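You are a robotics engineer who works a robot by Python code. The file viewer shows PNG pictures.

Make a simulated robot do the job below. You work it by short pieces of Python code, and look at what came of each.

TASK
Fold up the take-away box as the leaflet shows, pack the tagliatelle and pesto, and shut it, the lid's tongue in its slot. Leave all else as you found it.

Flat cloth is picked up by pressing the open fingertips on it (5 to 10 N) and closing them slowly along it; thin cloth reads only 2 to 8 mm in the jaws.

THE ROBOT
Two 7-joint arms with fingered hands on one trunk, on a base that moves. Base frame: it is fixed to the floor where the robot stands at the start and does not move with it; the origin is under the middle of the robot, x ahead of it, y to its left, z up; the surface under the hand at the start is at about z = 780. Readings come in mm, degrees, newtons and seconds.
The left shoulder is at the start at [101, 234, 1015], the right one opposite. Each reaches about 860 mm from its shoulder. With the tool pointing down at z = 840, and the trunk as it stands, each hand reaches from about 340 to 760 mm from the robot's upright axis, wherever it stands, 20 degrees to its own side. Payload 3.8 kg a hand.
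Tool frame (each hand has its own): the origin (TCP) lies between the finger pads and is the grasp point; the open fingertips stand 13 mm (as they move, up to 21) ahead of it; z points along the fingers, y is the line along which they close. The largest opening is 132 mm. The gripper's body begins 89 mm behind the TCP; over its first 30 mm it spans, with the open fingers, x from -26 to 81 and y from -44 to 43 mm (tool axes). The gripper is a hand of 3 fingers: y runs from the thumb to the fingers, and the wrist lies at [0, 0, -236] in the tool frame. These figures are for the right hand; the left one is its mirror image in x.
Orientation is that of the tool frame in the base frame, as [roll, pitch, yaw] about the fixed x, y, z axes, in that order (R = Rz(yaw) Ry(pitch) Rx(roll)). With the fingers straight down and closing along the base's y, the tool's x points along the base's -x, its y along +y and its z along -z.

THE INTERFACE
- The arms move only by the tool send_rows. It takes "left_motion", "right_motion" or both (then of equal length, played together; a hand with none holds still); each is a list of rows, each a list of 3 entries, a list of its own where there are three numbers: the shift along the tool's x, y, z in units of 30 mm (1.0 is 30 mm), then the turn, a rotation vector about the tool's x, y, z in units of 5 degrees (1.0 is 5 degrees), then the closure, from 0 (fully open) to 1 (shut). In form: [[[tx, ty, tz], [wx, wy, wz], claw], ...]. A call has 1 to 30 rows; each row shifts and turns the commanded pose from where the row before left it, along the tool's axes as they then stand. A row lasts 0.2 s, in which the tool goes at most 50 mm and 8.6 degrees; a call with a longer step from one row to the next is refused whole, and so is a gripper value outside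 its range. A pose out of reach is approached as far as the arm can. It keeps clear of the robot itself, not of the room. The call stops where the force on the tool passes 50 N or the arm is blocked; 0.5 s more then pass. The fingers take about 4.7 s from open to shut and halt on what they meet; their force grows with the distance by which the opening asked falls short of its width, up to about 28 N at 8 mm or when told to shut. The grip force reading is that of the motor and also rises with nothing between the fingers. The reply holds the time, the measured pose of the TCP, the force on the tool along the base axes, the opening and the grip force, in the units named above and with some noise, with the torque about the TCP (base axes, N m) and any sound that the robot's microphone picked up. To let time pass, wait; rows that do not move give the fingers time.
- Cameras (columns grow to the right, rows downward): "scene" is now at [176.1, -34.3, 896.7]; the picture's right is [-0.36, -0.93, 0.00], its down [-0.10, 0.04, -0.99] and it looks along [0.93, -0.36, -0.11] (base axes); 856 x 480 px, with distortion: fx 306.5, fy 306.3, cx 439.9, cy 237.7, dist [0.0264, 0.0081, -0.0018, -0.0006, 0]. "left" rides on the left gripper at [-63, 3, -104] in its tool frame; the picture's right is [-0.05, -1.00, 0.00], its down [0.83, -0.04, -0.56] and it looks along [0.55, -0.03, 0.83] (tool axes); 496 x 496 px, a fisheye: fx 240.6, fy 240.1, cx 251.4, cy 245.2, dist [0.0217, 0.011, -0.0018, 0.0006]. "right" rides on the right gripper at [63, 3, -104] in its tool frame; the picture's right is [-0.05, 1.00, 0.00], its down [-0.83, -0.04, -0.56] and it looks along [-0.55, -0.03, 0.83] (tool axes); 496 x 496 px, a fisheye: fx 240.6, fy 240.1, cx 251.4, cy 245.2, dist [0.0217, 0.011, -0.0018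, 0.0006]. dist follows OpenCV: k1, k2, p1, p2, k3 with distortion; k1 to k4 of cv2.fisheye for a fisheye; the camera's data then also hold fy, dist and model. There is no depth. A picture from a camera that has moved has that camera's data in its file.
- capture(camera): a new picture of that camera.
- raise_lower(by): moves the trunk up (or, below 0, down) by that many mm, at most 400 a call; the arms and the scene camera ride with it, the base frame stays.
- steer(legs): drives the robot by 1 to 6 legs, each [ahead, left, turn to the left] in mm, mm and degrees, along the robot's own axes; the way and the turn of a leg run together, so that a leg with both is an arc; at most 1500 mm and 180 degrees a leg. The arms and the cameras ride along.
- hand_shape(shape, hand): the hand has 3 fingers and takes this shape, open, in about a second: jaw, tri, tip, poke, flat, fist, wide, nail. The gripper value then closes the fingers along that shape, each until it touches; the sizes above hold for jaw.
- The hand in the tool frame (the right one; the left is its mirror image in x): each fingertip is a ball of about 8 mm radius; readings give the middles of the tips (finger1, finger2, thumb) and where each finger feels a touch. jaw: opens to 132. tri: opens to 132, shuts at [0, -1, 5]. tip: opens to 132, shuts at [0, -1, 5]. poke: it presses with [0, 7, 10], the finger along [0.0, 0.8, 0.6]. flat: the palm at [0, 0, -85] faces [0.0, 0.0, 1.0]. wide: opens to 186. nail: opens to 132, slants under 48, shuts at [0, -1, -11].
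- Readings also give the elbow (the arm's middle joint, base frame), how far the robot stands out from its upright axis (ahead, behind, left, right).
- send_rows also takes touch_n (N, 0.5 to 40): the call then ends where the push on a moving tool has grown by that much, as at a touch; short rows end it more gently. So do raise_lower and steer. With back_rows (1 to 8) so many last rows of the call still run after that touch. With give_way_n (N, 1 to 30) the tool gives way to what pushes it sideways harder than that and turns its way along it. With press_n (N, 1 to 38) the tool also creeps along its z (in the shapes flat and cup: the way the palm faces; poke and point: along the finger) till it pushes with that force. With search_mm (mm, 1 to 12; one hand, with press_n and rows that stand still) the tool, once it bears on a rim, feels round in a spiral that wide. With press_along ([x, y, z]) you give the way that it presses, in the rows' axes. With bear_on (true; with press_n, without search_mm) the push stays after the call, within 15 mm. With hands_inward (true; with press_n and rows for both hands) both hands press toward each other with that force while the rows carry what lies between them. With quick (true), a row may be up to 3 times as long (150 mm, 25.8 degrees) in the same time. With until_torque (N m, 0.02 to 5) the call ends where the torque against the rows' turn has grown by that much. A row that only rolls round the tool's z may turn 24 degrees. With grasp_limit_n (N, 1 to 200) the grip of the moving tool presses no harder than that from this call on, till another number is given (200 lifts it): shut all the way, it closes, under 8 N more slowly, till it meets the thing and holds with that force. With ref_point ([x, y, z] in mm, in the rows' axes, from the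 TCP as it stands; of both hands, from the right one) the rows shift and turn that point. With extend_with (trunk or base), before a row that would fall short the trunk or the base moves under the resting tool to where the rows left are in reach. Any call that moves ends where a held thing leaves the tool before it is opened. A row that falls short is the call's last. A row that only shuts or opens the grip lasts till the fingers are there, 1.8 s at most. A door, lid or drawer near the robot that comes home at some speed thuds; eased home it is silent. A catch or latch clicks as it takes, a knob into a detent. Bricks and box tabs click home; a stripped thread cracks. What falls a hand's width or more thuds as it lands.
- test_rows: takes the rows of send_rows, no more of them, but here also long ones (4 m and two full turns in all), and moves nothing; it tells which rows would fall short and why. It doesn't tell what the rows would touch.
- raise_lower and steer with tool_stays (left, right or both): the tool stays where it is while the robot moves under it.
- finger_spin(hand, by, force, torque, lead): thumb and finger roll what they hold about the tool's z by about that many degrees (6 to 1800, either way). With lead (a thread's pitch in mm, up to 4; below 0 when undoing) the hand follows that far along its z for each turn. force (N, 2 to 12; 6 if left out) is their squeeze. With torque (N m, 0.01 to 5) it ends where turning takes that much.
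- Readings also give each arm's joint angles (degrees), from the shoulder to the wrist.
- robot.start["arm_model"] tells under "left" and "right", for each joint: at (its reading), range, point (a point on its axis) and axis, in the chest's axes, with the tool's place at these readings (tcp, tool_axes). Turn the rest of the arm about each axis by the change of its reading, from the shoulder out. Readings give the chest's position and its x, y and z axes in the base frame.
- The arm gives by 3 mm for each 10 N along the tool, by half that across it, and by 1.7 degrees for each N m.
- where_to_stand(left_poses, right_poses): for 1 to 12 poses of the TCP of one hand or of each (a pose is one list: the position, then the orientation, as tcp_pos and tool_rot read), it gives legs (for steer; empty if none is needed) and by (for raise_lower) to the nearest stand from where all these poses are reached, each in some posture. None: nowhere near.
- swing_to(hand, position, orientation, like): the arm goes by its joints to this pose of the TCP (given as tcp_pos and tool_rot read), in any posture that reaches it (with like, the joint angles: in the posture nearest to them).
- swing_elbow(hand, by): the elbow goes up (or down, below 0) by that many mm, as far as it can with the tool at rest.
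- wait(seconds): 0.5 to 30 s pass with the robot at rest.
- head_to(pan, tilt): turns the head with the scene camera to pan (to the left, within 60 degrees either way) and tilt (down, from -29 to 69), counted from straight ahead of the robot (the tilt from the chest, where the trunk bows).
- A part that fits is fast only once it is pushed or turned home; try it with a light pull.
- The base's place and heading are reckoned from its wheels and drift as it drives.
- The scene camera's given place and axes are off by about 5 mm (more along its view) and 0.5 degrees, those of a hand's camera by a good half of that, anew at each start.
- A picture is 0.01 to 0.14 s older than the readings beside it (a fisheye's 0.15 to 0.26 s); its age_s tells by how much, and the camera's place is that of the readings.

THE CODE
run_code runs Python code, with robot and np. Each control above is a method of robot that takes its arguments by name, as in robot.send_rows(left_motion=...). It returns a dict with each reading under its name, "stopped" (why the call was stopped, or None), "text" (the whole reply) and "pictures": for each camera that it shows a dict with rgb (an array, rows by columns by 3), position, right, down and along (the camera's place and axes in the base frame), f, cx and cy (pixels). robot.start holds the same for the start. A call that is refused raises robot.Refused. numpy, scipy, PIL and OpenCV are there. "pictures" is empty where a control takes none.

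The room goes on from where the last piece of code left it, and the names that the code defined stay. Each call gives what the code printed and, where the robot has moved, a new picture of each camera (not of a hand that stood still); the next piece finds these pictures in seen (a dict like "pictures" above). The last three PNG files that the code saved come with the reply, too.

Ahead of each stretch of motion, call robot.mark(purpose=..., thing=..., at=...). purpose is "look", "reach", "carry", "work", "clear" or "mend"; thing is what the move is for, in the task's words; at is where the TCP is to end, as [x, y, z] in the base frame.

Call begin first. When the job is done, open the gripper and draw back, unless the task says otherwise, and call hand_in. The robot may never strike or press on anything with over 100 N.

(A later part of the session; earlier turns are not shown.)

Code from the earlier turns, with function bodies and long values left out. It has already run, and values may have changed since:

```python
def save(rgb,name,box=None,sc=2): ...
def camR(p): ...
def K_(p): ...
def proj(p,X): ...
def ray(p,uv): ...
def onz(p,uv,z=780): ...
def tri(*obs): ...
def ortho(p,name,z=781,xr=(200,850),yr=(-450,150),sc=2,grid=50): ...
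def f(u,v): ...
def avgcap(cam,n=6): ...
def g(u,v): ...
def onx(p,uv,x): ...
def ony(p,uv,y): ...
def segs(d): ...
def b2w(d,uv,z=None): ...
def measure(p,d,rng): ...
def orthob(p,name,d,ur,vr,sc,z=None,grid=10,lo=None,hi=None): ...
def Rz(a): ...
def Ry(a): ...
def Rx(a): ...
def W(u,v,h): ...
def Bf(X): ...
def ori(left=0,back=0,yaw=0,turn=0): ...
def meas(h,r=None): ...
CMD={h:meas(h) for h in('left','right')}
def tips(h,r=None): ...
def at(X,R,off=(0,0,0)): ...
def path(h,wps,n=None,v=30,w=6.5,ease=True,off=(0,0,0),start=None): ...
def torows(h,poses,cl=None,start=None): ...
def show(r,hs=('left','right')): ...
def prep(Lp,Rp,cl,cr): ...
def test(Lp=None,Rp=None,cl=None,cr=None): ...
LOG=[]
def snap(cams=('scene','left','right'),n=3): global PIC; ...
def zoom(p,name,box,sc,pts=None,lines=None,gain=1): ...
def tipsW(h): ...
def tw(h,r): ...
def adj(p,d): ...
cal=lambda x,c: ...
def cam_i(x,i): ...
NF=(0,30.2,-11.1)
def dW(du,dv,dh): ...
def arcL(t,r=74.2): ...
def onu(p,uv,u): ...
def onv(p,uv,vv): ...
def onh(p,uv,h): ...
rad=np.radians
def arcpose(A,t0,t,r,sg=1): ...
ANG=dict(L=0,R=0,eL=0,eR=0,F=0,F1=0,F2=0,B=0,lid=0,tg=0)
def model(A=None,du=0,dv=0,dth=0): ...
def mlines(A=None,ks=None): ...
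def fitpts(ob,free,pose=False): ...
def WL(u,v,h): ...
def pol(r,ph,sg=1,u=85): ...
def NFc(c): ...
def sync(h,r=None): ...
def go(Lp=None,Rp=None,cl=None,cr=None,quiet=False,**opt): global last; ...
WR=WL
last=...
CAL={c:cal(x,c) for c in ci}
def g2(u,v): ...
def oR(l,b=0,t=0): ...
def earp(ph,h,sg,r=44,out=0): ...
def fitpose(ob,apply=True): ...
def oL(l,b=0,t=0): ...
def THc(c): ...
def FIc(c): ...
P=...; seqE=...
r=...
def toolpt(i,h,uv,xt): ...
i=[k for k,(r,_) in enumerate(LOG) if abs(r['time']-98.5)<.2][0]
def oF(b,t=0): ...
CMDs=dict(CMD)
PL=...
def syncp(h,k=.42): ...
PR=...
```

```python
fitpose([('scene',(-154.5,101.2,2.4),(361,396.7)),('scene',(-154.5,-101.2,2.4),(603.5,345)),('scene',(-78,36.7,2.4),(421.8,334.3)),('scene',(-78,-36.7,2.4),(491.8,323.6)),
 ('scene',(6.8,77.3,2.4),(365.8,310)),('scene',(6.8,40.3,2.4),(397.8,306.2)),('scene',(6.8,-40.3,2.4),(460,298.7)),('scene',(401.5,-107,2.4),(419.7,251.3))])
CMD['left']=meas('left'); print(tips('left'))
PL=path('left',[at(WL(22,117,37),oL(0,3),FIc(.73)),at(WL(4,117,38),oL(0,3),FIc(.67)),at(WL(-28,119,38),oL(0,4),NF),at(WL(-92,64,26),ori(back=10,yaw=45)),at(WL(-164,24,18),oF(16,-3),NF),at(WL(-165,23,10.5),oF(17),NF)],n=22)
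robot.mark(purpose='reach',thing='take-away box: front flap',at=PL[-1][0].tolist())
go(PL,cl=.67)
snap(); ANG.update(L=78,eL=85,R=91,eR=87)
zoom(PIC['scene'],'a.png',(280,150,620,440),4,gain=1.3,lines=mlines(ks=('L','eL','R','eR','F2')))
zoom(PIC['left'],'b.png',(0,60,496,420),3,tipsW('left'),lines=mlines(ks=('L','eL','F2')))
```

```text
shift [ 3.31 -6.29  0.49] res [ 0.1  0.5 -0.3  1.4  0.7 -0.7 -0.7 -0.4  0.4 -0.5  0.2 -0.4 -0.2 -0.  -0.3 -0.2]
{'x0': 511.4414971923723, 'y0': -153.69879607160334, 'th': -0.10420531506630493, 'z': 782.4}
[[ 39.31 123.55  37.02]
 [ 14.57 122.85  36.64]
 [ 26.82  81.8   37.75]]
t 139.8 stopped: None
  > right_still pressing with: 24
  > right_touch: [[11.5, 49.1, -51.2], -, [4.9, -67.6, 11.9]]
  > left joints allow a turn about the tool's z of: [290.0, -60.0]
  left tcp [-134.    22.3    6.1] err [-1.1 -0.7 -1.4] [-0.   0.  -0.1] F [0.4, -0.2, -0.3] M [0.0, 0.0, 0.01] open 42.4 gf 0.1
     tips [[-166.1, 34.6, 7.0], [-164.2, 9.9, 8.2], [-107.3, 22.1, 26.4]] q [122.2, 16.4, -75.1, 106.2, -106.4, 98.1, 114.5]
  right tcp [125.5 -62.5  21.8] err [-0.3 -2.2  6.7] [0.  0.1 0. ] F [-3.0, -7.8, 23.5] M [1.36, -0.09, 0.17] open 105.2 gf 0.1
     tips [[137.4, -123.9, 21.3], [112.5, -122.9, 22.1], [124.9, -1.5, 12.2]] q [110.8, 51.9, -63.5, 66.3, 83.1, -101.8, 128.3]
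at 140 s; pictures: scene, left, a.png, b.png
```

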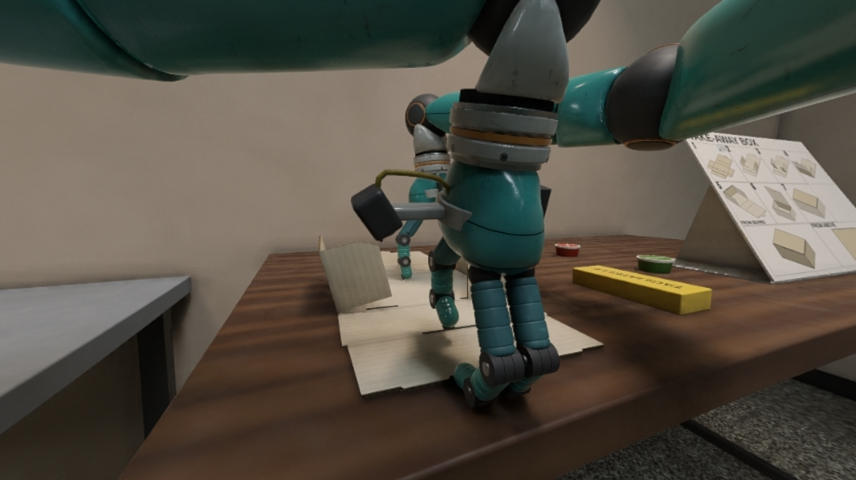

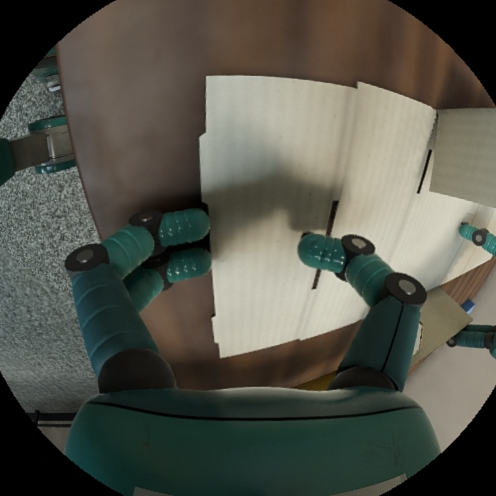

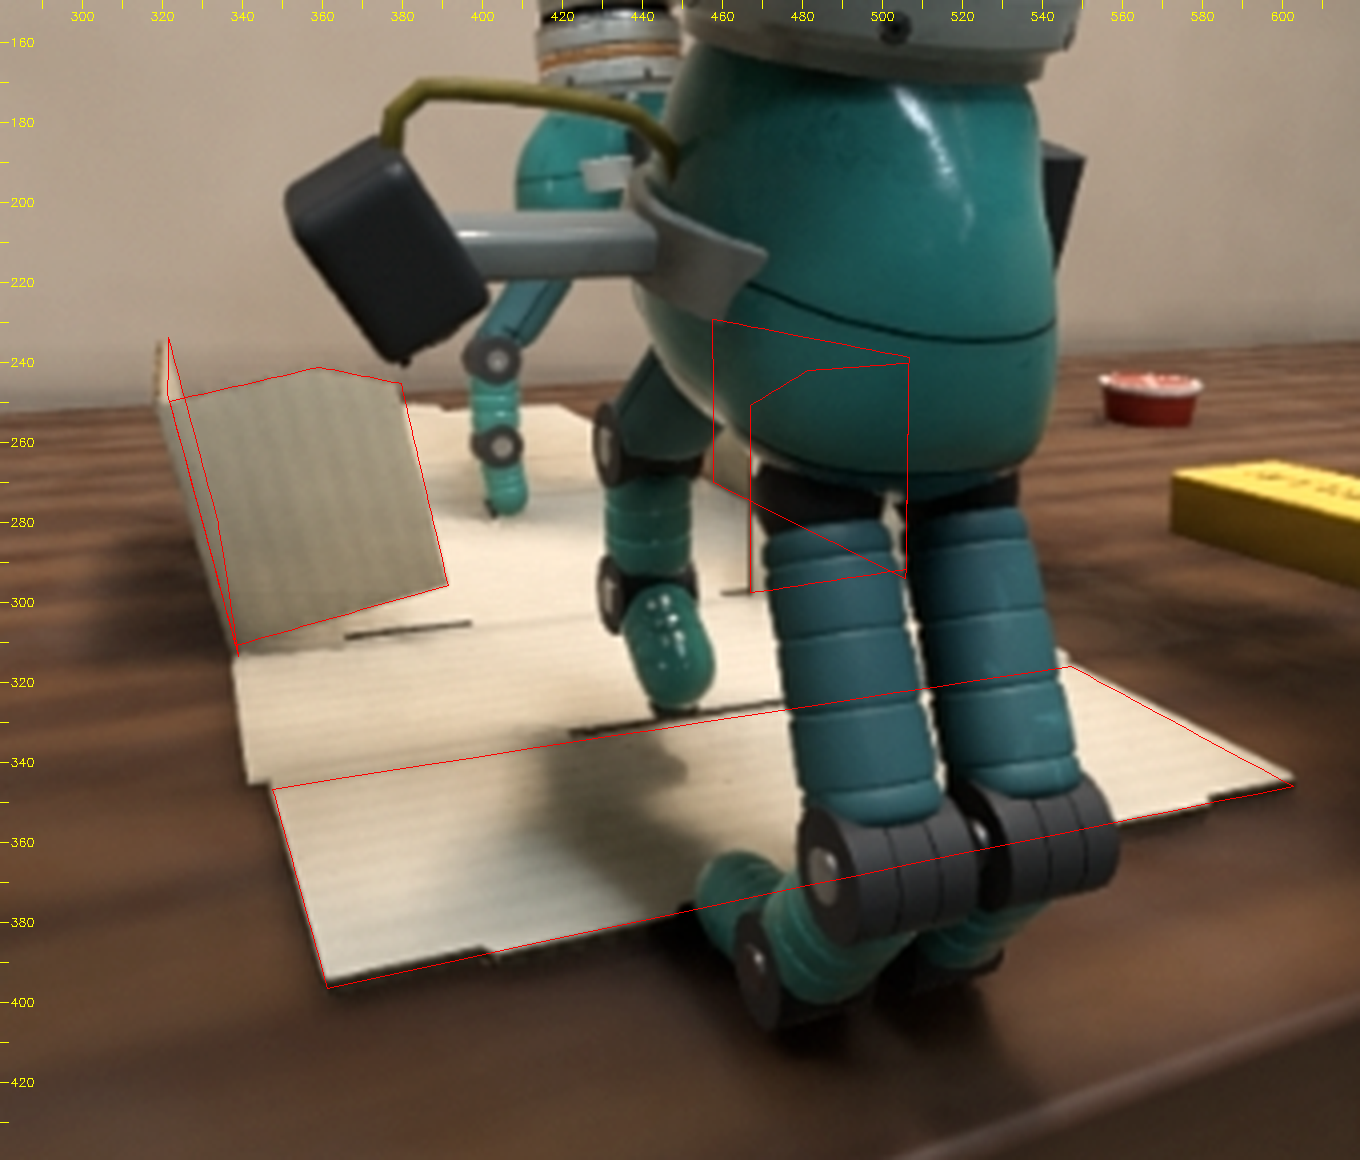

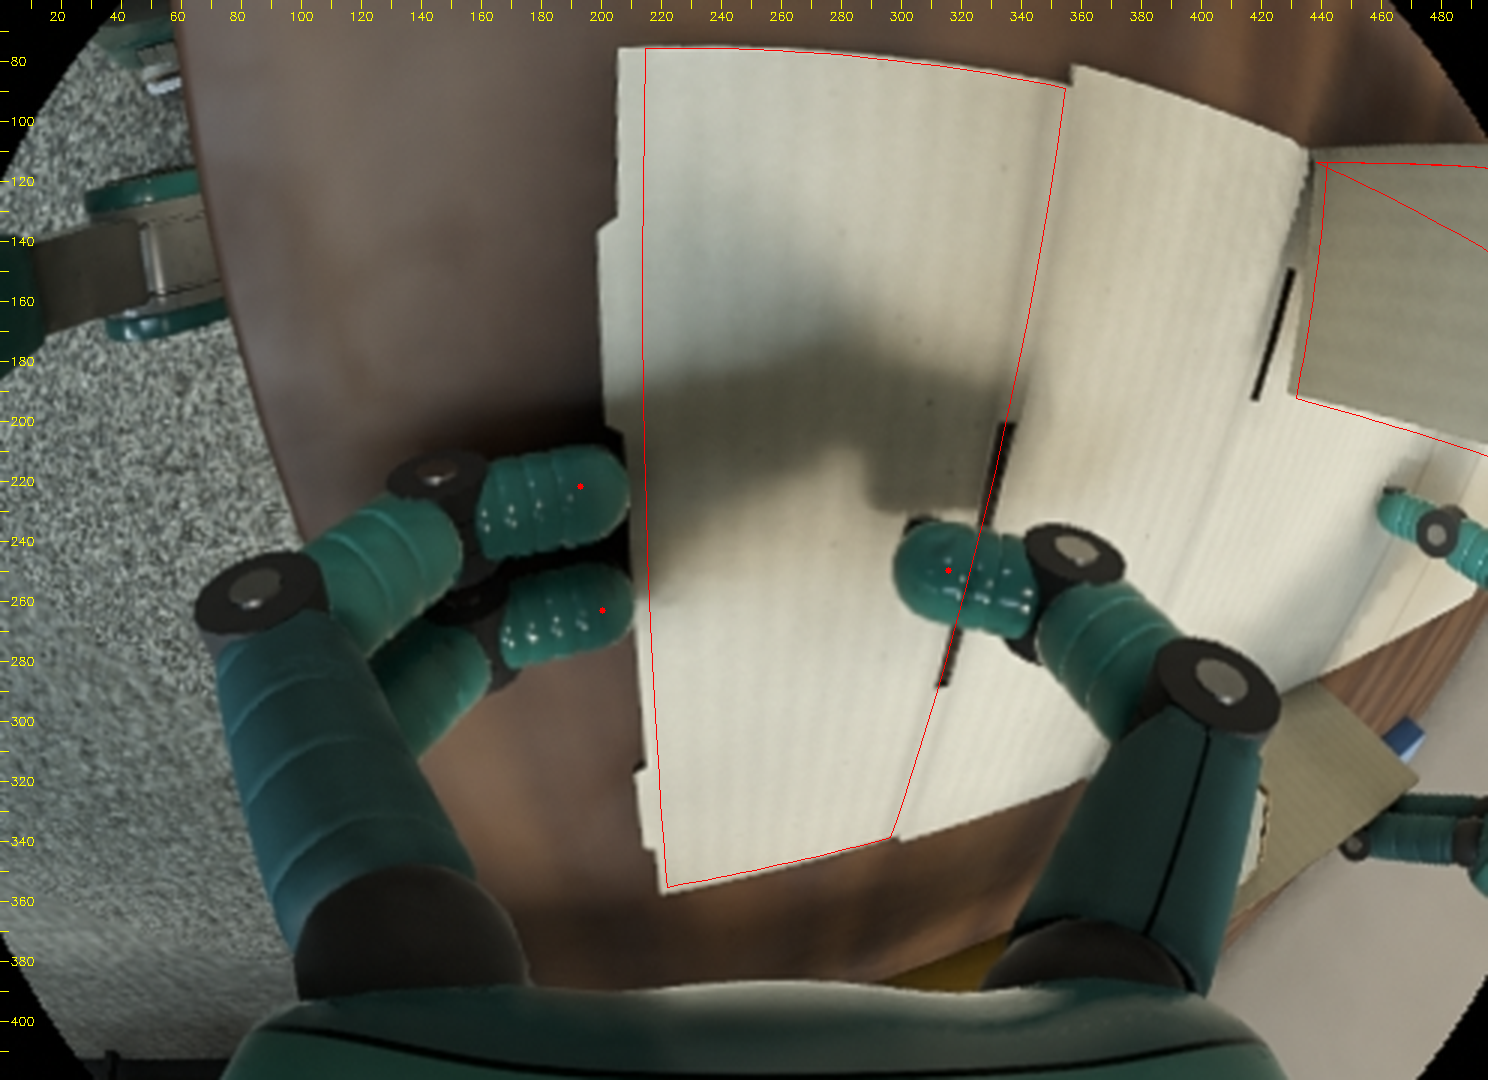

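```python
ANG.update(L=76,eL=85)
a=CMD['left']; b=(a[0]+dW(3,0,0),a[1])
robot.mark(purpose='work',thing='take-away box: fold up the front wall',at=(a[0]+dW(30,0,85)).tolist())
go([a]*4+path('left',[b],n=3,ease=False),press_n=5,press_along=(a[1].T@[0,0,-1]).tolist())
A0=CMD['left']
hs=(1,2.5,4,6,8.5,11.5,15,19,24,29,35,41,47,53,59,65,71,77,82,85)
P=[A0]*4+[(A0[0]+dW((154-np.sqrt(154**2-max(0,h-3)**2)),0,h),A0[1]) for h in hs]
go(P,press_n=7.5,press_along=(A0[1].T@dW(1,0,0)).tolist())
snap(); ANG.update(F=28,F1=4,F2=4)
zoom(PIC['scene'],'a.png',(280,150,620,440),4,gain=1.3,lines=mlines(ks=('L','eL','F','F2')))
```

```text
t 141.5 stopped: None
  > left_touch: [[-11.8, 32.5, -3.1], [12.6, 32.9, -3.2], -]
  > right_still pressing with: 24
  > right_touch: [[12.7, 48.2, -50.9], -, [5.1, -67.7, 13.6]]
  > left joints allow a turn about the tool's z of: [290.0, -60.0]
  left tcp [-133.    22.1    6.4] err [-0.4 -0.   2. ] [0. 0. 0.] F [-0.9, 0.0, 6.9] M [0.0, 0.22, 0.03] open 43.2 gf 0.1
     tips [[-165.1, 34.5, 7.5], [-164.9, 9.5, 8.5], [-106.2, 21.8, 26.6]] q [122.1, 16.6, -74.9, 105.9, -106.3, 97.9, 113.9]
  right tcp [125.5 -61.4  23.1] err [-0.3 -1.1  8. ] [ 0.1  0.1 -0.1] F [-2.6, -7.2, 23.7] M [1.41, -0.03, 0.18] open 106.2 gf 0.0
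     tips [[137.5, -121.0, 22.0], [112.4, -121.7, 23.3], [125.0, -0.4, 13.6]] q [110.8, 51.9, -63.5, 66.3, 83.2, -101.8, 128.3]
t 146.8 stopped: None
  > right_still pressing with: 24
  > right_touch: [[11.6, 47.8, -50.7], -, [4.9, -68.0, 12.1]]
  > left joints allow a turn about the tool's z of: [270.0, -70.0]
  left tcp [-93.5  22.4  88.7] err [0. 0. 0.] [0. 0. 0.] F [-0.9, 0.0, 0.2] M [0.01, -0.03, 0.01] open 41.6 gf 0.1
     tips [[-124.1, 34.7, 91.2], [-124.2, 10.3, 90.7], [-66.8, 22.2, 109.0]] q [128.7, 19.8, -67.6, 99.0, -99.4, 101.9, 105.0]
  right tcp [126.5 -60.1  20.3] err [0.7 0.2 5.2] [ 0.3  0.1 -0.5] F [0.2, -5.0, 24.1] M [1.49, -0.12, 0.02] open 105.7 gf 0.1
     tips [[137.8, -121.2, 19.7], [112.9, -120.4, 20.3], [126.4, 0.9, 11.1]] q [110.9, 51.7, -63.4, 66.0, 83.2, -101.8, 128.5]
at 147 s; pictures: scene, left, a.png
```

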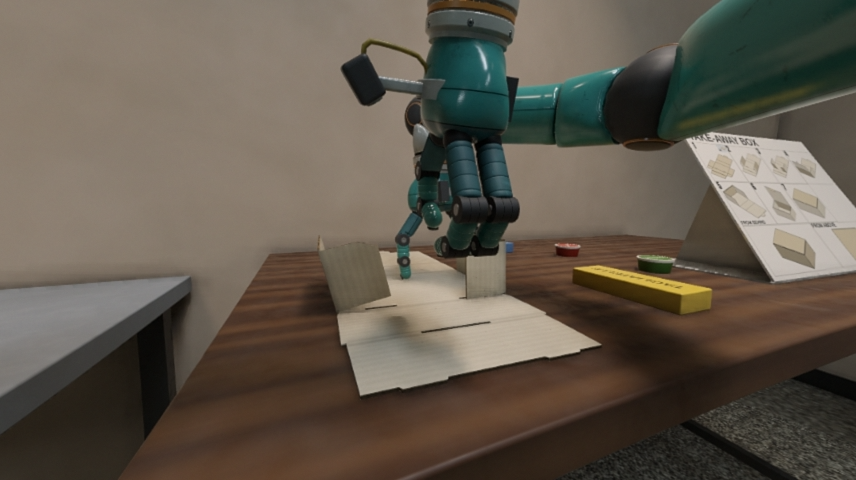

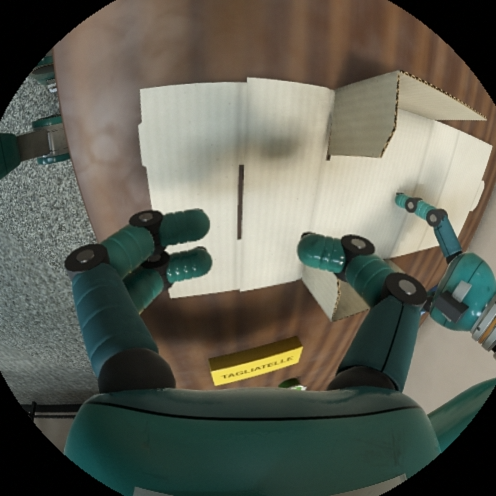

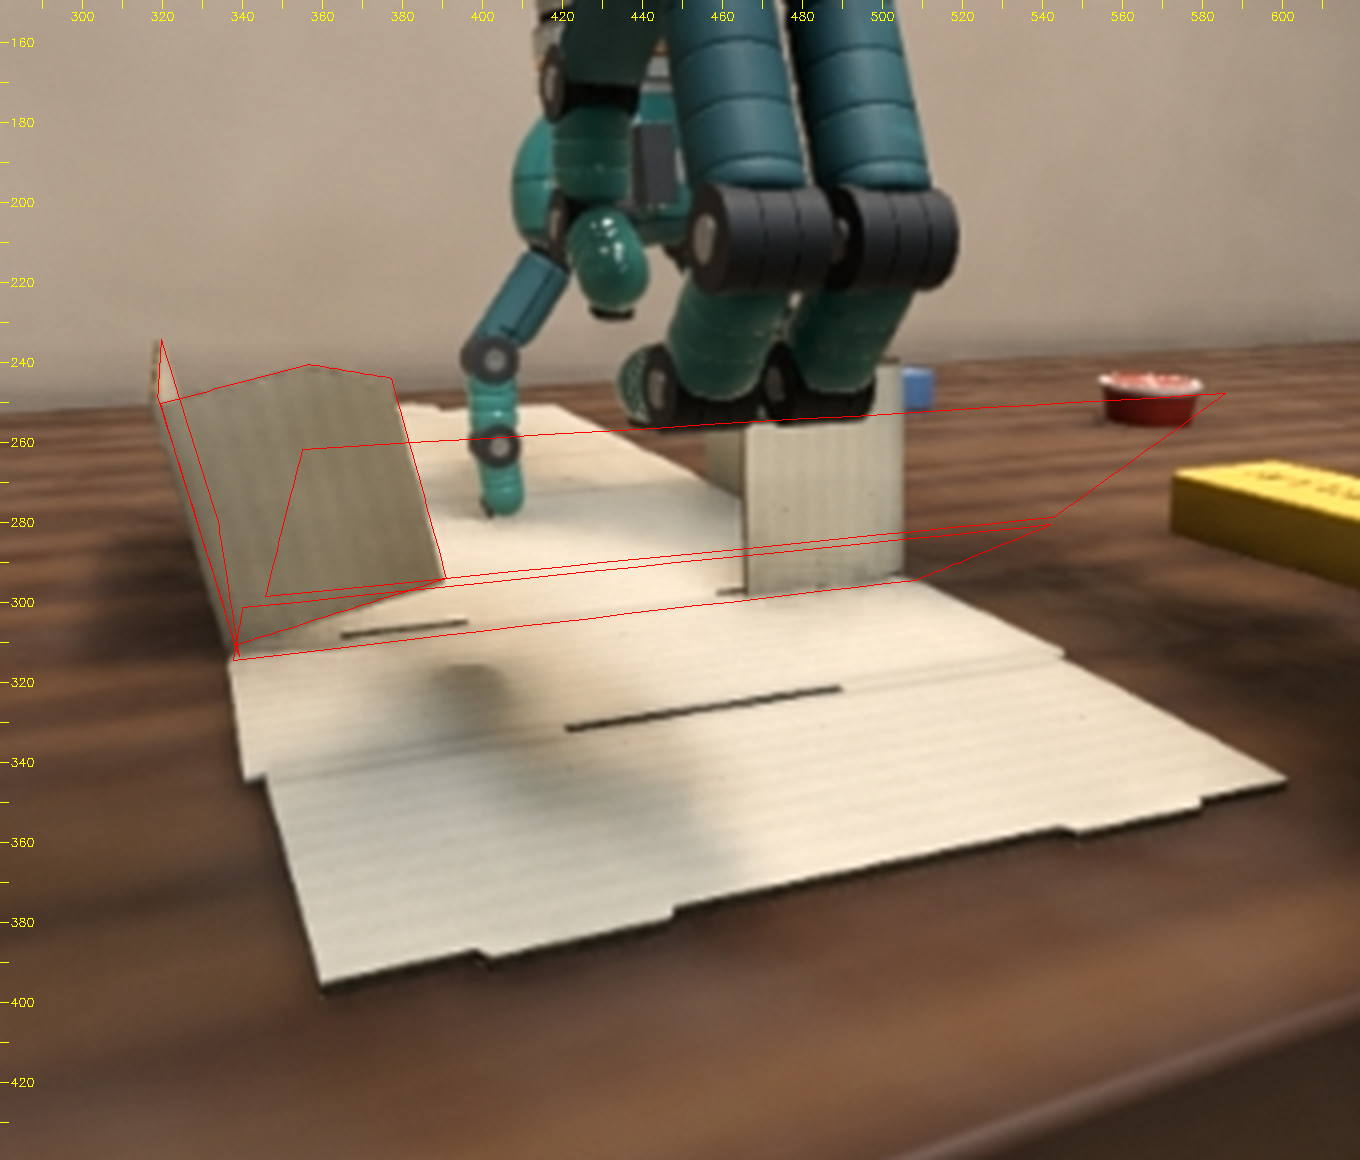

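```python
robot.mark(purpose='mend',thing='take-away box: catch the front flap edge again',at=at(WL(-164,22,9),oF(17),NF)[0].tolist())
go(path('left',[at(WL(-160,22,40),oF(17),NF),at(WL(-166,22,10.5),oF(17),NF)],n=7,off=NF),quiet=True)
a=CMD['left']; b=(a[0]+dW(5,0,0),a[1])
go([a]*3+path('left',[b],n=4,ease=False),press_n=5,press_along=(a[1].T@[0,0,-1]).tolist(),quiet=True)
UP=(a[1].T@dW(1,0,0)).tolist()
go([CMD['left']]*5,press_n=10,press_along=UP); print(last['left_fingertips'])
snap(('left',)); zoom(PIC['left'],'b.png',(130,170,370,330),5)
A0=CMD['left']
robot.mark(purpose='work',thing='take-away box: fold up the front wall',at=(a[0]+dW(30,0,85)).tolist())
go([(A0[0]+dW((154-np.sqrt(154**2-max(0,h-3)**2)),0,h),A0[1]) for h in (1,2.5,4,6,8,10.5,13,16,19)],press_n=8.5,press_along=UP)
snap(); ANG.update(F=4,F1=2,F2=2)
zoom(PIC['scene'],'a.png',(280,200,620,440),4,gain=1.3,lines=mlines(ks=('F','F2')))
```

```text
t 151.8 stopped: None
  > left_mean force: [-5.67, 0.32, 7.4]
  > left_touch: [[-11.9, 30.3, -2.9], [10.4, 31.0, -3.1], -]
  > right_mean force: [0.74, -5.42, 23.61]
  > right_still pressing with: 24
  > right_touch: [[12.0, 48.1, -50.8], -, [5.0, -67.6, 13.9]]
  > left joints allow a turn about the tool's z of: [280.0, -60.0]
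  left tcp [-127.7   18.6    6.6] err [-1.5 -0.4  2.3] [0. 0. 0.] F [-7.8, -2.5, 6.8] M [-0.01, 0.28, -0.01] open 44.5 gf 0.0
     tips [[-161.7, 31.2, 8.1], [-160.8, 6.8, 7.2], [-100.8, 18.5, 26.8]] q [124.9, 17.2, -77.4, 104.6, -104.0, 94.5, 113.9]
  right tcp [126.3 -60.4  20.4] err [ 0.5 -0.1  5.3] [ 0.2 -0.  -0.6] F [0.5, -4.4, 22.8] M [1.43, -0.12, -0.07] open 105.5 gf 0.0
     tips [[137.4, -121.6, 20.3], [112.6, -120.6, 20.5], [126.3, 0.6, 11.0]] q [110.9, 51.7, -63.4, 66.0, 83.1, -101.7, 128.7]
[[-12.7, 32.1, -11.2], [11.7, 31.6, -10.1], [0.1, -31.5, -11.6]]
t 154.1 stopped: None
  > left_touch: [[-12.7, 25.3, -2.0], [11.0, 25.3, -2.9], -]
  > right_still pressing with: 24
  > right_touch: [[11.9, 48.5, -50.6], -, [4.6, -68.2, 11.5]]
  > left joints allow a turn about the tool's z of: [280.0, -60.0]
  left tcp [-127.9   20.4   23.4] err [-1.7  0.2  0.8] [0. 0. 0.] F [-10.4, 1.2, 1.2] M [-0.01, 0.05, -0.03] open 42.6 gf 0.0
     tips [[-158.5, 32.0, 25.6], [-158.6, 8.8, 25.8], [-101.0, 20.2, 43.6]] q [126.3, 17.5, -75.9, 104.6, -102.3, 95.8, 113.6]
  right tcp [126.8 -60.   20.1] err [1.  0.3 5. ] [ 0.2 -0.2 -0.7] F [2.4, -5.0, 22.0] M [1.4, -0.15, -0.14] open 105.2 gf 0.0
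     tips [[137.3, -121.9, 20.3], [113.0, -120.2, 20.2], [127.0, 1.0, 10.7]] q [110.9, 51.6, -63.4, 65.9, 83.0, -101.7, 128.8]
at 154 s; pictures: scene, left, b.png, a.png
```

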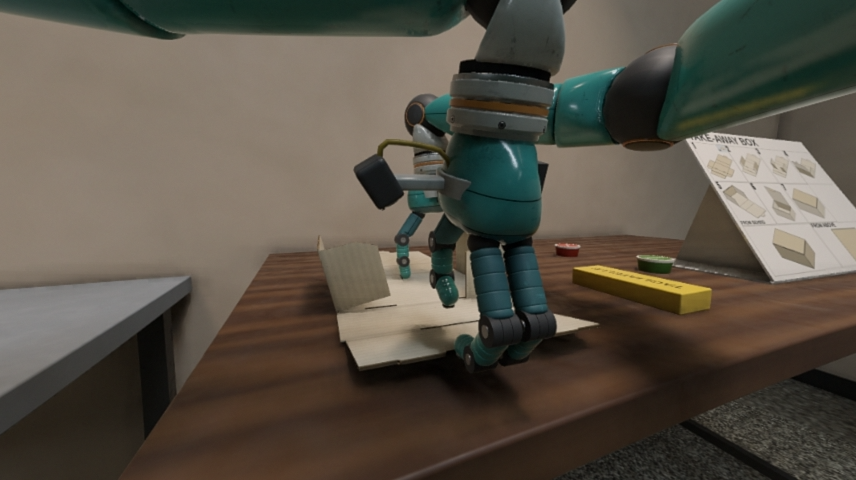

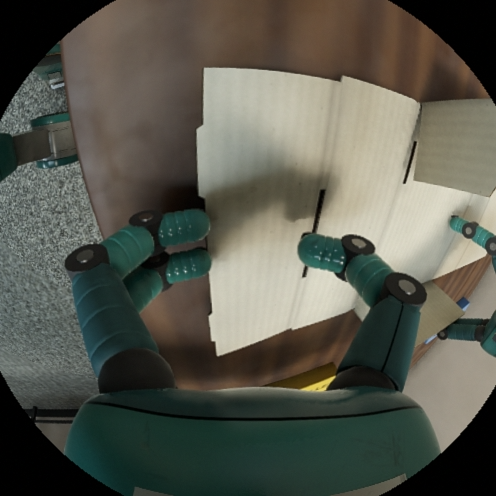

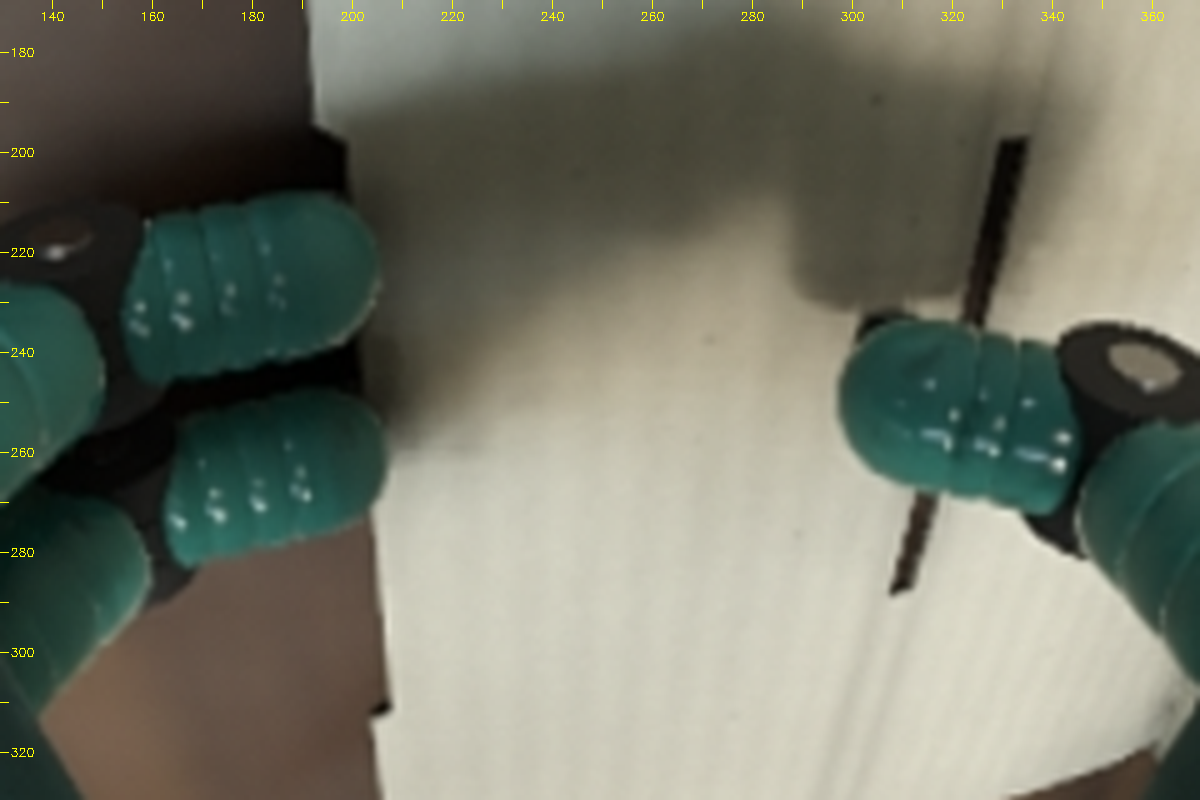

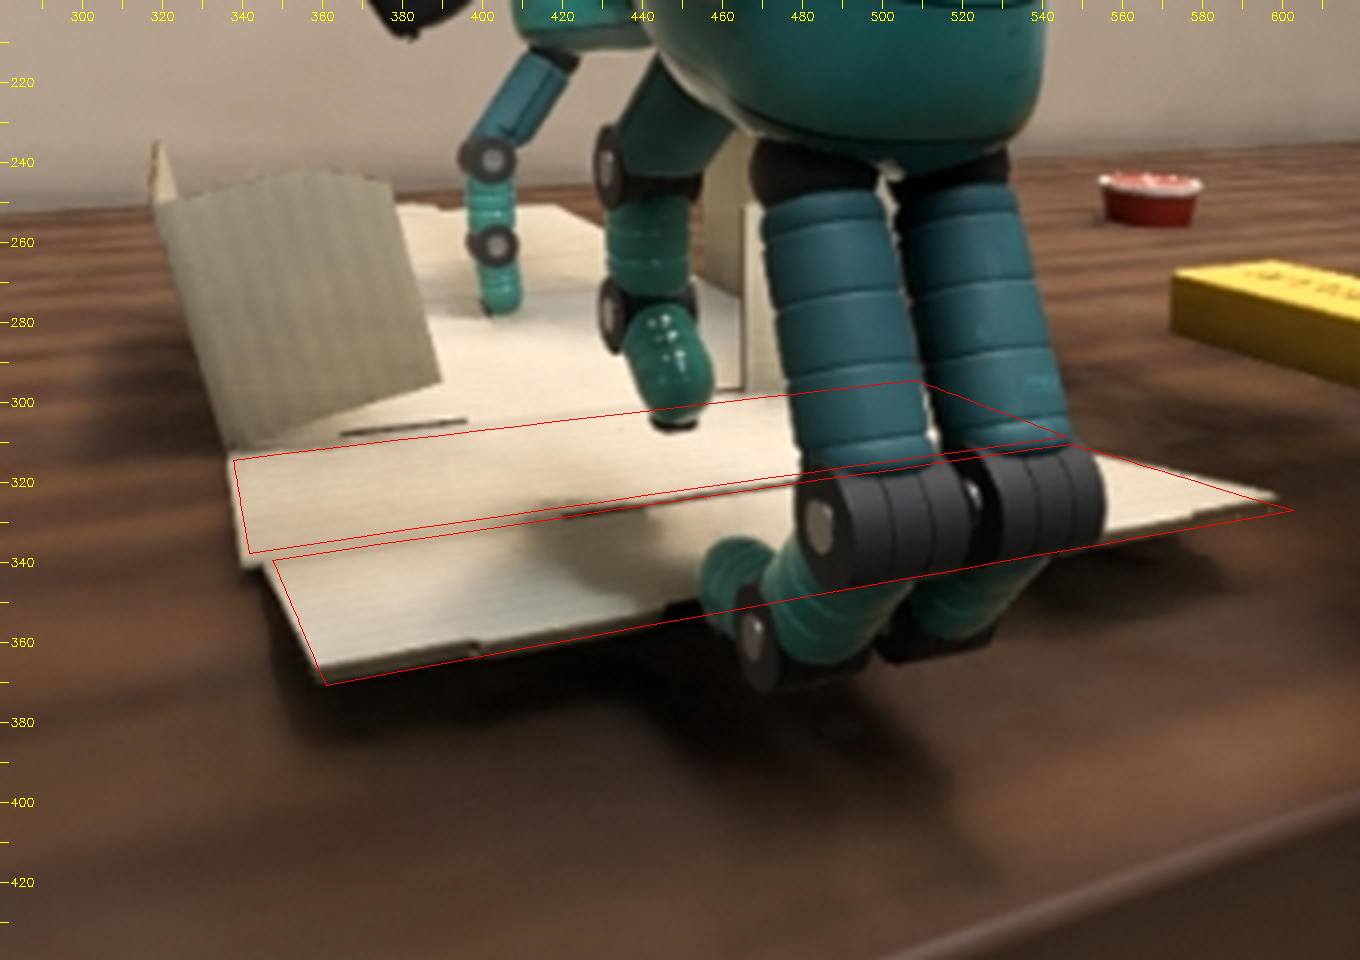

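```python
def eF(t,g): return np.array([-(78*np.cos(rad(t))+76.5*np.cos(rad(t+g))),0,78*np.sin(rad(t))+76.5*np.sin(rad(t+g))])
A0=CMD['left']; e0=eF(2.5,8.5)
tg=[(3.2,8.7),(4,9.2),(5,10),(6,11.6),(7,13.3),(8,15),(9,17),(10,19),(11,21),(12,23),(13.2,25),(14.8,26),(17,26),(19,26),(20,26)]
go([(A0[0]+dW(*(eF(t,g)-e0)),A0[1]) for t,g in tg],press_n=5.5,press_along=UP)
snap(); ANG.update(F=20,F1=13,F2=13)
zoom(PIC['scene'],'a.png',(280,150,620,400),4,gain=1.3,lines=mlines(ks=('F','F2')))
```

```text
t 157.6 stopped: None
  > right_still pressing with: 24
  > right_touch: [[12.1, 48.1, -50.9], -, [5.0, -67.4, 12.9]]
  > left joints allow a turn about the tool's z of: [270.0, -70.0]
  left tcp [-90.2  20.9  85.6] err [ 0.1 -0.1 -0.3] [0. 0. 0.] F [0.3, -1.0, -1.1] M [-0.01, 0.0, -0.03] open 41.8 gf 0.0
     tips [[-120.9, 32.4, 87.5], [-120.8, 9.2, 87.7], [-63.5, 21.0, 106.0]] q [131.0, 20.5, -70.6, 98.3, -97.5, 98.8, 105.4]
  right tcp [127.  -59.7  20.2] err [1.2 0.6 5.1] [ 0.4 -0.1 -0.5] F [0.4, -5.1, 23.4] M [1.5, -0.17, -0.08] open 105.2 gf 0.1
     tips [[138.7, -121.5, 20.2], [113.4, -119.9, 20.1], [127.0, 1.4, 11.1]] q [110.9, 51.7, -63.3, 66.0, 83.2, -101.7, 128.7]
at 158 s; pictures: scene, left, a.png
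```

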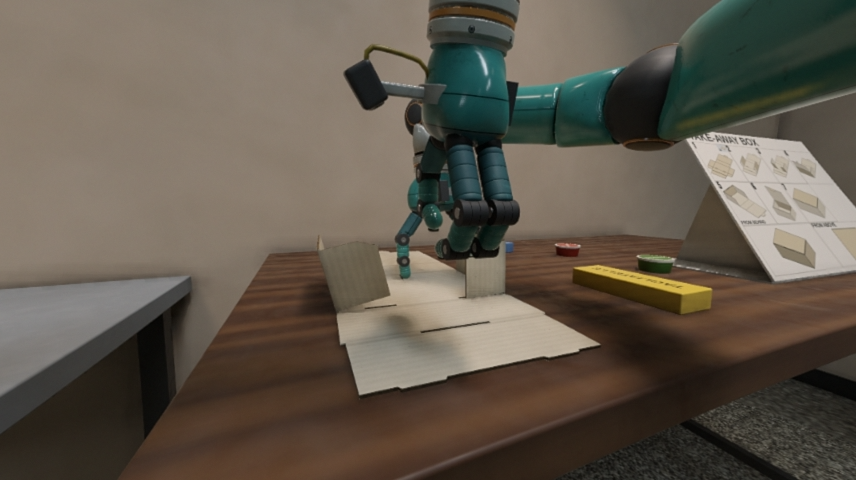

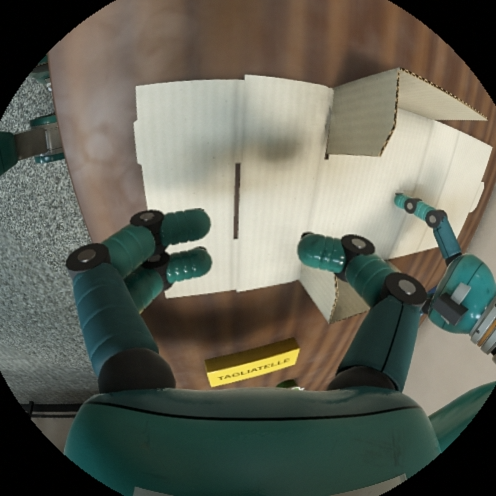

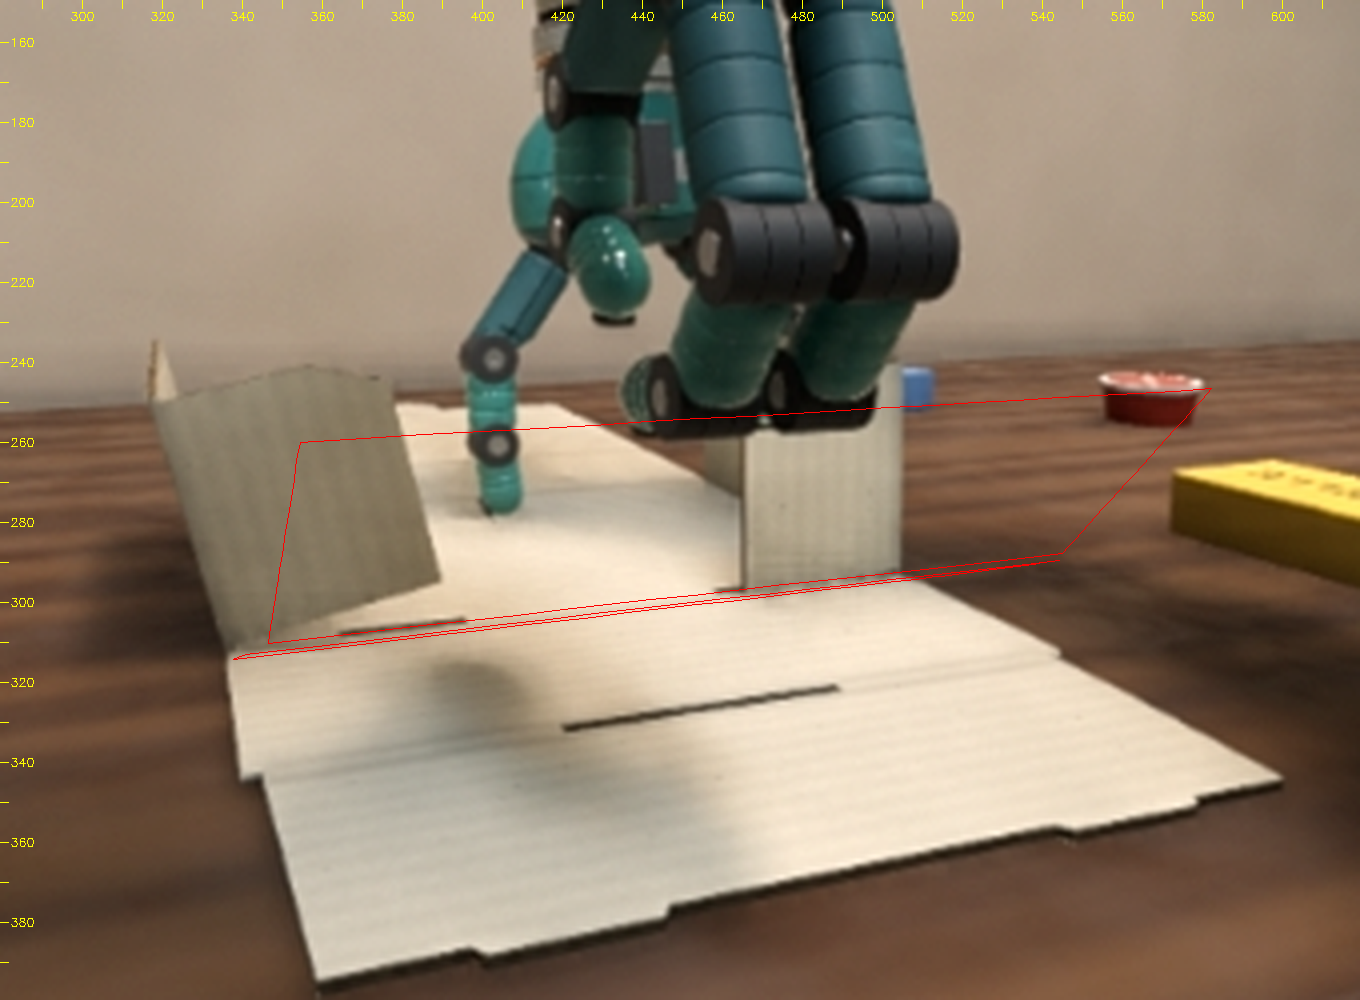

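```python
robot.mark(purpose='mend',thing='take-away box: catch the front flap edge again',at=at(WL(-162,21,9),oF(17),NF)[0].tolist())
go(path('left',[at(WL(-158,21,40),oF(17),NF),at(WL(-165,21,10.5),oF(17),NF)],n=7,off=NF),quiet=True)
a=CMD['left']; b=(a[0]+dW(5,0,0),a[1])
go([a]*3+path('left',[b],n=4,ease=False),press_n=5,press_along=(a[1].T@[0,0,-1]).tolist(),quiet=True)
UP=(a[1].T@dW(1,0,0)).tolist()
go([CMD['left']]*5,press_n=10,press_along=UP,quiet=True); print(last['left_force'])
A0=CMD['left']
robot.mark(purpose='work',thing='take-away box: fold up the front wall',at=(a[0]+dW(50,0,80)).tolist())
go([(A0[0]+dW((100-np.sqrt(100**2-max(0,h-3)**2)),0,h),A0[1]) for h in (1,2.5,4,6,8,10.5,13,16,19)],press_n=9.5,press_along=UP)
if last['left_force'][0]<-5:
    A0=CMD['left']; e0=eF(2.5,8.5)
    tg=[(2.3,12),(2.5,16),(3,21),(3.7,27),(4.5,34),(5,42),(5.5,50),(6,57),(6,62)]
    go([(A0[0]+dW(*(eF(t,g)-e0)),A0[1]) for t,g in tg])
snap(); ANG.update(F=6,F1=31,F2=31)
zoom(PIC['scene'],'a.png',(280,150,620,400),4,gain=1.3,lines=mlines(ks=('F','F2')))
```

```text
[-9.9, 1.1, 7.7]
t 164.9 stopped: None
  > left_touch: [[-13.4, 25.5, -3.1], [9.5, 25.0, -3.2], -]
  > right_still pressing with: 24
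  > right_touch: [[12.1, 48.1, -51.6], -, [4.6, -67.9, 13.5]]
  > left joints allow a turn about the tool's z of: [280.0, -60.0]
  left tcp [-126.9   21.1   22.4] err [-1.5  0.2  0.4] [0. 0. 0.] F [-9.0, 1.3, 0.1] M [0.01, 0.04, -0.01] open 42.8 gf 0.0
     tips [[-157.7, 33.3, 24.3], [-157.7, 8.6, 24.7], [-100.0, 20.9, 42.5]] q [125.7, 17.7, -75.4, 104.8, -102.6, 96.1, 113.2]
  right tcp [126.7 -60.7  22. ] err [ 0.9 -0.4  6.9] [ 0.3 -0.2 -0.8] F [3.4, -3.8, 24.2] M [1.5, -0.19, -0.23] open 105.7 gf 0.1
     tips [[138.1, -121.5, 21.7], [113.9, -121.9, 23.4], [127.0, 0.3, 12.8]] q [110.9, 51.6, -63.4, 65.9, 83.1, -101.6, 128.9]
t 167.2 stopped: None
  > right_still pressing with: 24
  > right_touch: [[11.6, 48.2, -52.1], -, [4.9, -67.7, 12.3]]
  > left joints allow a turn about the tool's z of: [270.0, -70.0]
  left tcp [-76.3  19.8  83.3] err [ 2.3 -1.1  0.2] [-0.  -0.3  0.3] F [-0.1, -0.1, -0.5] M [0.03, 0.02, 0.02] open 41.9 gf 0.1
     tips [[-107.1, 31.9, 85.1], [-107.5, 7.6, 84.2], [-49.5, 19.8, 103.5]] q [130.2, 20.7, -70.6, 96.1, -98.3, 98.2, 102.6]
  right tcp [126.9 -60.5  21.4] err [ 1.1 -0.2  6.3] [ 0.3 -0.2 -0.6] F [1.4, -3.4, 23.4] M [1.35, -0.21, -0.16] open 105.9 gf 0.0
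     tips [[137.7, -122.5, 20.4], [114.3, -121.7, 22.8], [126.8, 1.2, 12.7]] q [110.9, 51.6, -63.4, 66.0, 83.1, -101.7, 128.9]
at 167 s; pictures: scene, left, a.png
```

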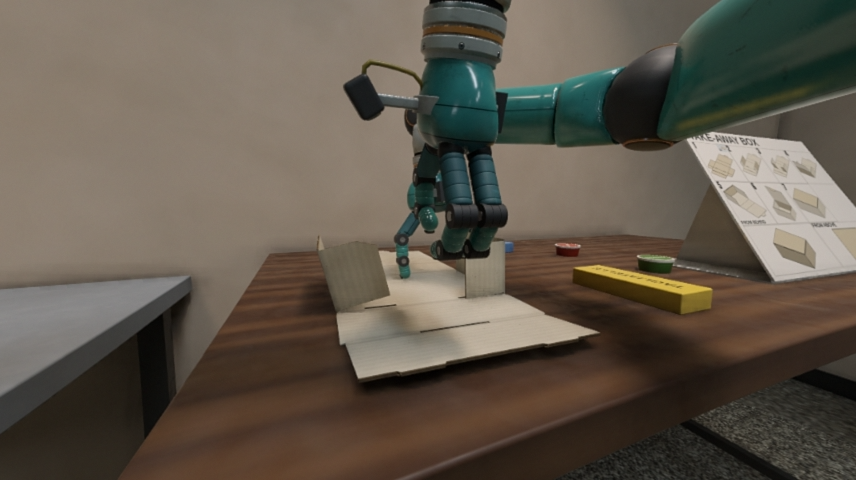

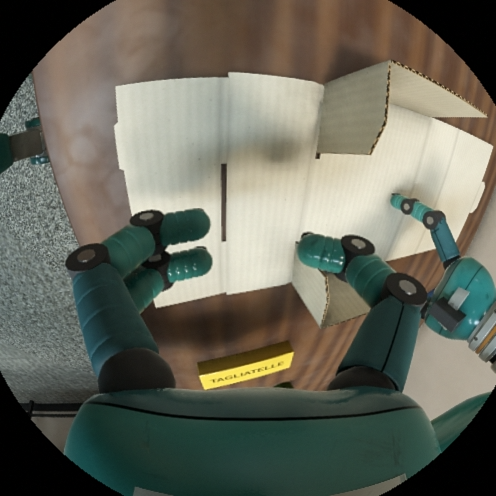

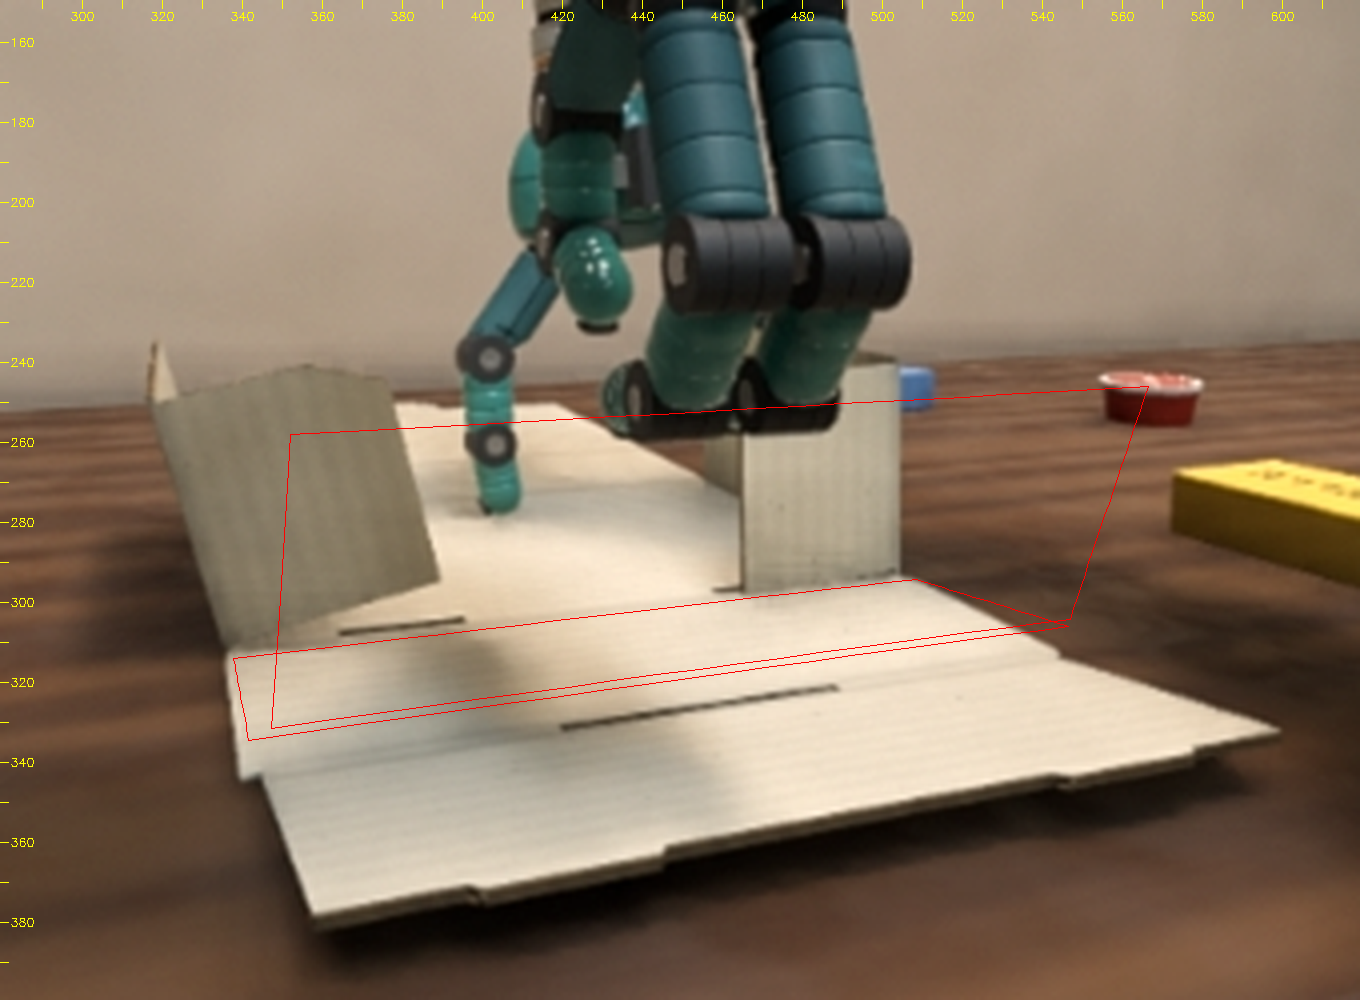

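```python
fitpose([('scene',(-78,36.7,2.4),(419.5,331.5)),('scene',(-78,-36.7,2.4),(489,321)),('scene',(6.8,77.3,2.4),(364,307.7)),('scene',(6.8,40.3,2.4),(395.7,304.2)),('scene',(6.8,-40.3,2.4),(457.3,297)),('scene',(401.5,-107,2.4),(418.7,250.3))])
def Fp(u,h,b,v=23,c=.67): return at(WL(u,v,h),oF(b),FIc(c))
CMD['left']=meas('left')
P1=path('left',[Fp(-158,48,17),Fp(-171,22,17),Fp(-169,9.5,17)],n=8,off=NF)
P2=[Fp(*q) for q in((-165,9,17),(-161.5,9.5,17),(-159,14,18),(-156.5,21,20),(-152,33,23),(-144,47,26),(-134,56,29),(-123,54,30),(-114,46,28),(-108,38,26),(-103,43,26),(-96,56,26),(-87,69,26),(-79,78,26))]
robot.mark(purpose='work',thing='take-away box: fold up the front wall',at=P2[-1][0].tolist())
test(P1+P2)
go(P1+P2)
snap(); ANG.update(F=35,F1=22,F2=22)
zoom(PIC['scene'],'a.png',(280,150,620,400),4,gain=1.3,lines=mlines(ks=('F','F2')))
```

```text
shift [ 1.79  2.42 -0.04] res [ 0.1 -0.1 -0.6  0.3  0.   0.   0.2 -0.1  0.4  0.1 -0.2 -0. ]
{'x0': 513.2328803503444, 'y0': -151.28090484983605, 'th': -0.1459016080752214, 'z': 782.4}
every row is in reach
left fingertips at the last pose, as now bent (base frame): [[436.0, -114.0, 858.0], [435.0, -138.0, 857.0], [489.0, -127.0, 885.0]]
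t 172.1 stopped: None
  > left_touch: [[-12.0, 22.1, -10.0], [11.0, 21.4, -10.3], -]
  > right_still pressing with: 24
  > right_touch: [[11.9, 49.3, -51.2], -, [4.6, -68.2, 12.9]]
  > left joints allow a turn about the tool's z of: [270.0, -70.0]
  left tcp [-46.4  24.3  81.4] err [0.7 1.3 1.4] [ 0.1 -0.1 -0.4] F [-1.8, 0.5, -2.1] M [-0.02, -0.03, -0.04] open 42.0 gf 0.0
     tips [[-76.8, 36.9, 77.5], [-78.0, 12.6, 78.5], [-23.2, 24.0, 105.7]] q [131.6, 22.5, -75.1, 98.8, -105.8, 96.0, 103.3]
  right tcp [125.1 -63.1  21.9] err [ 1.1 -0.5  6.8] [ 0.5 -0.1 -0.7] F [2.1, -3.9, 23.6] M [1.43, -0.15, -0.11] open 106.5 gf 0.1
     tips [[137.2, -124.4, 21.2], [112.5, -124.3, 23.1], [125.8, -2.3, 11.7]] q [110.9, 51.8, -63.3, 66.0, 83.2, -101.6, 128.8]
at 172 s; pictures: scene, left, a.png
```

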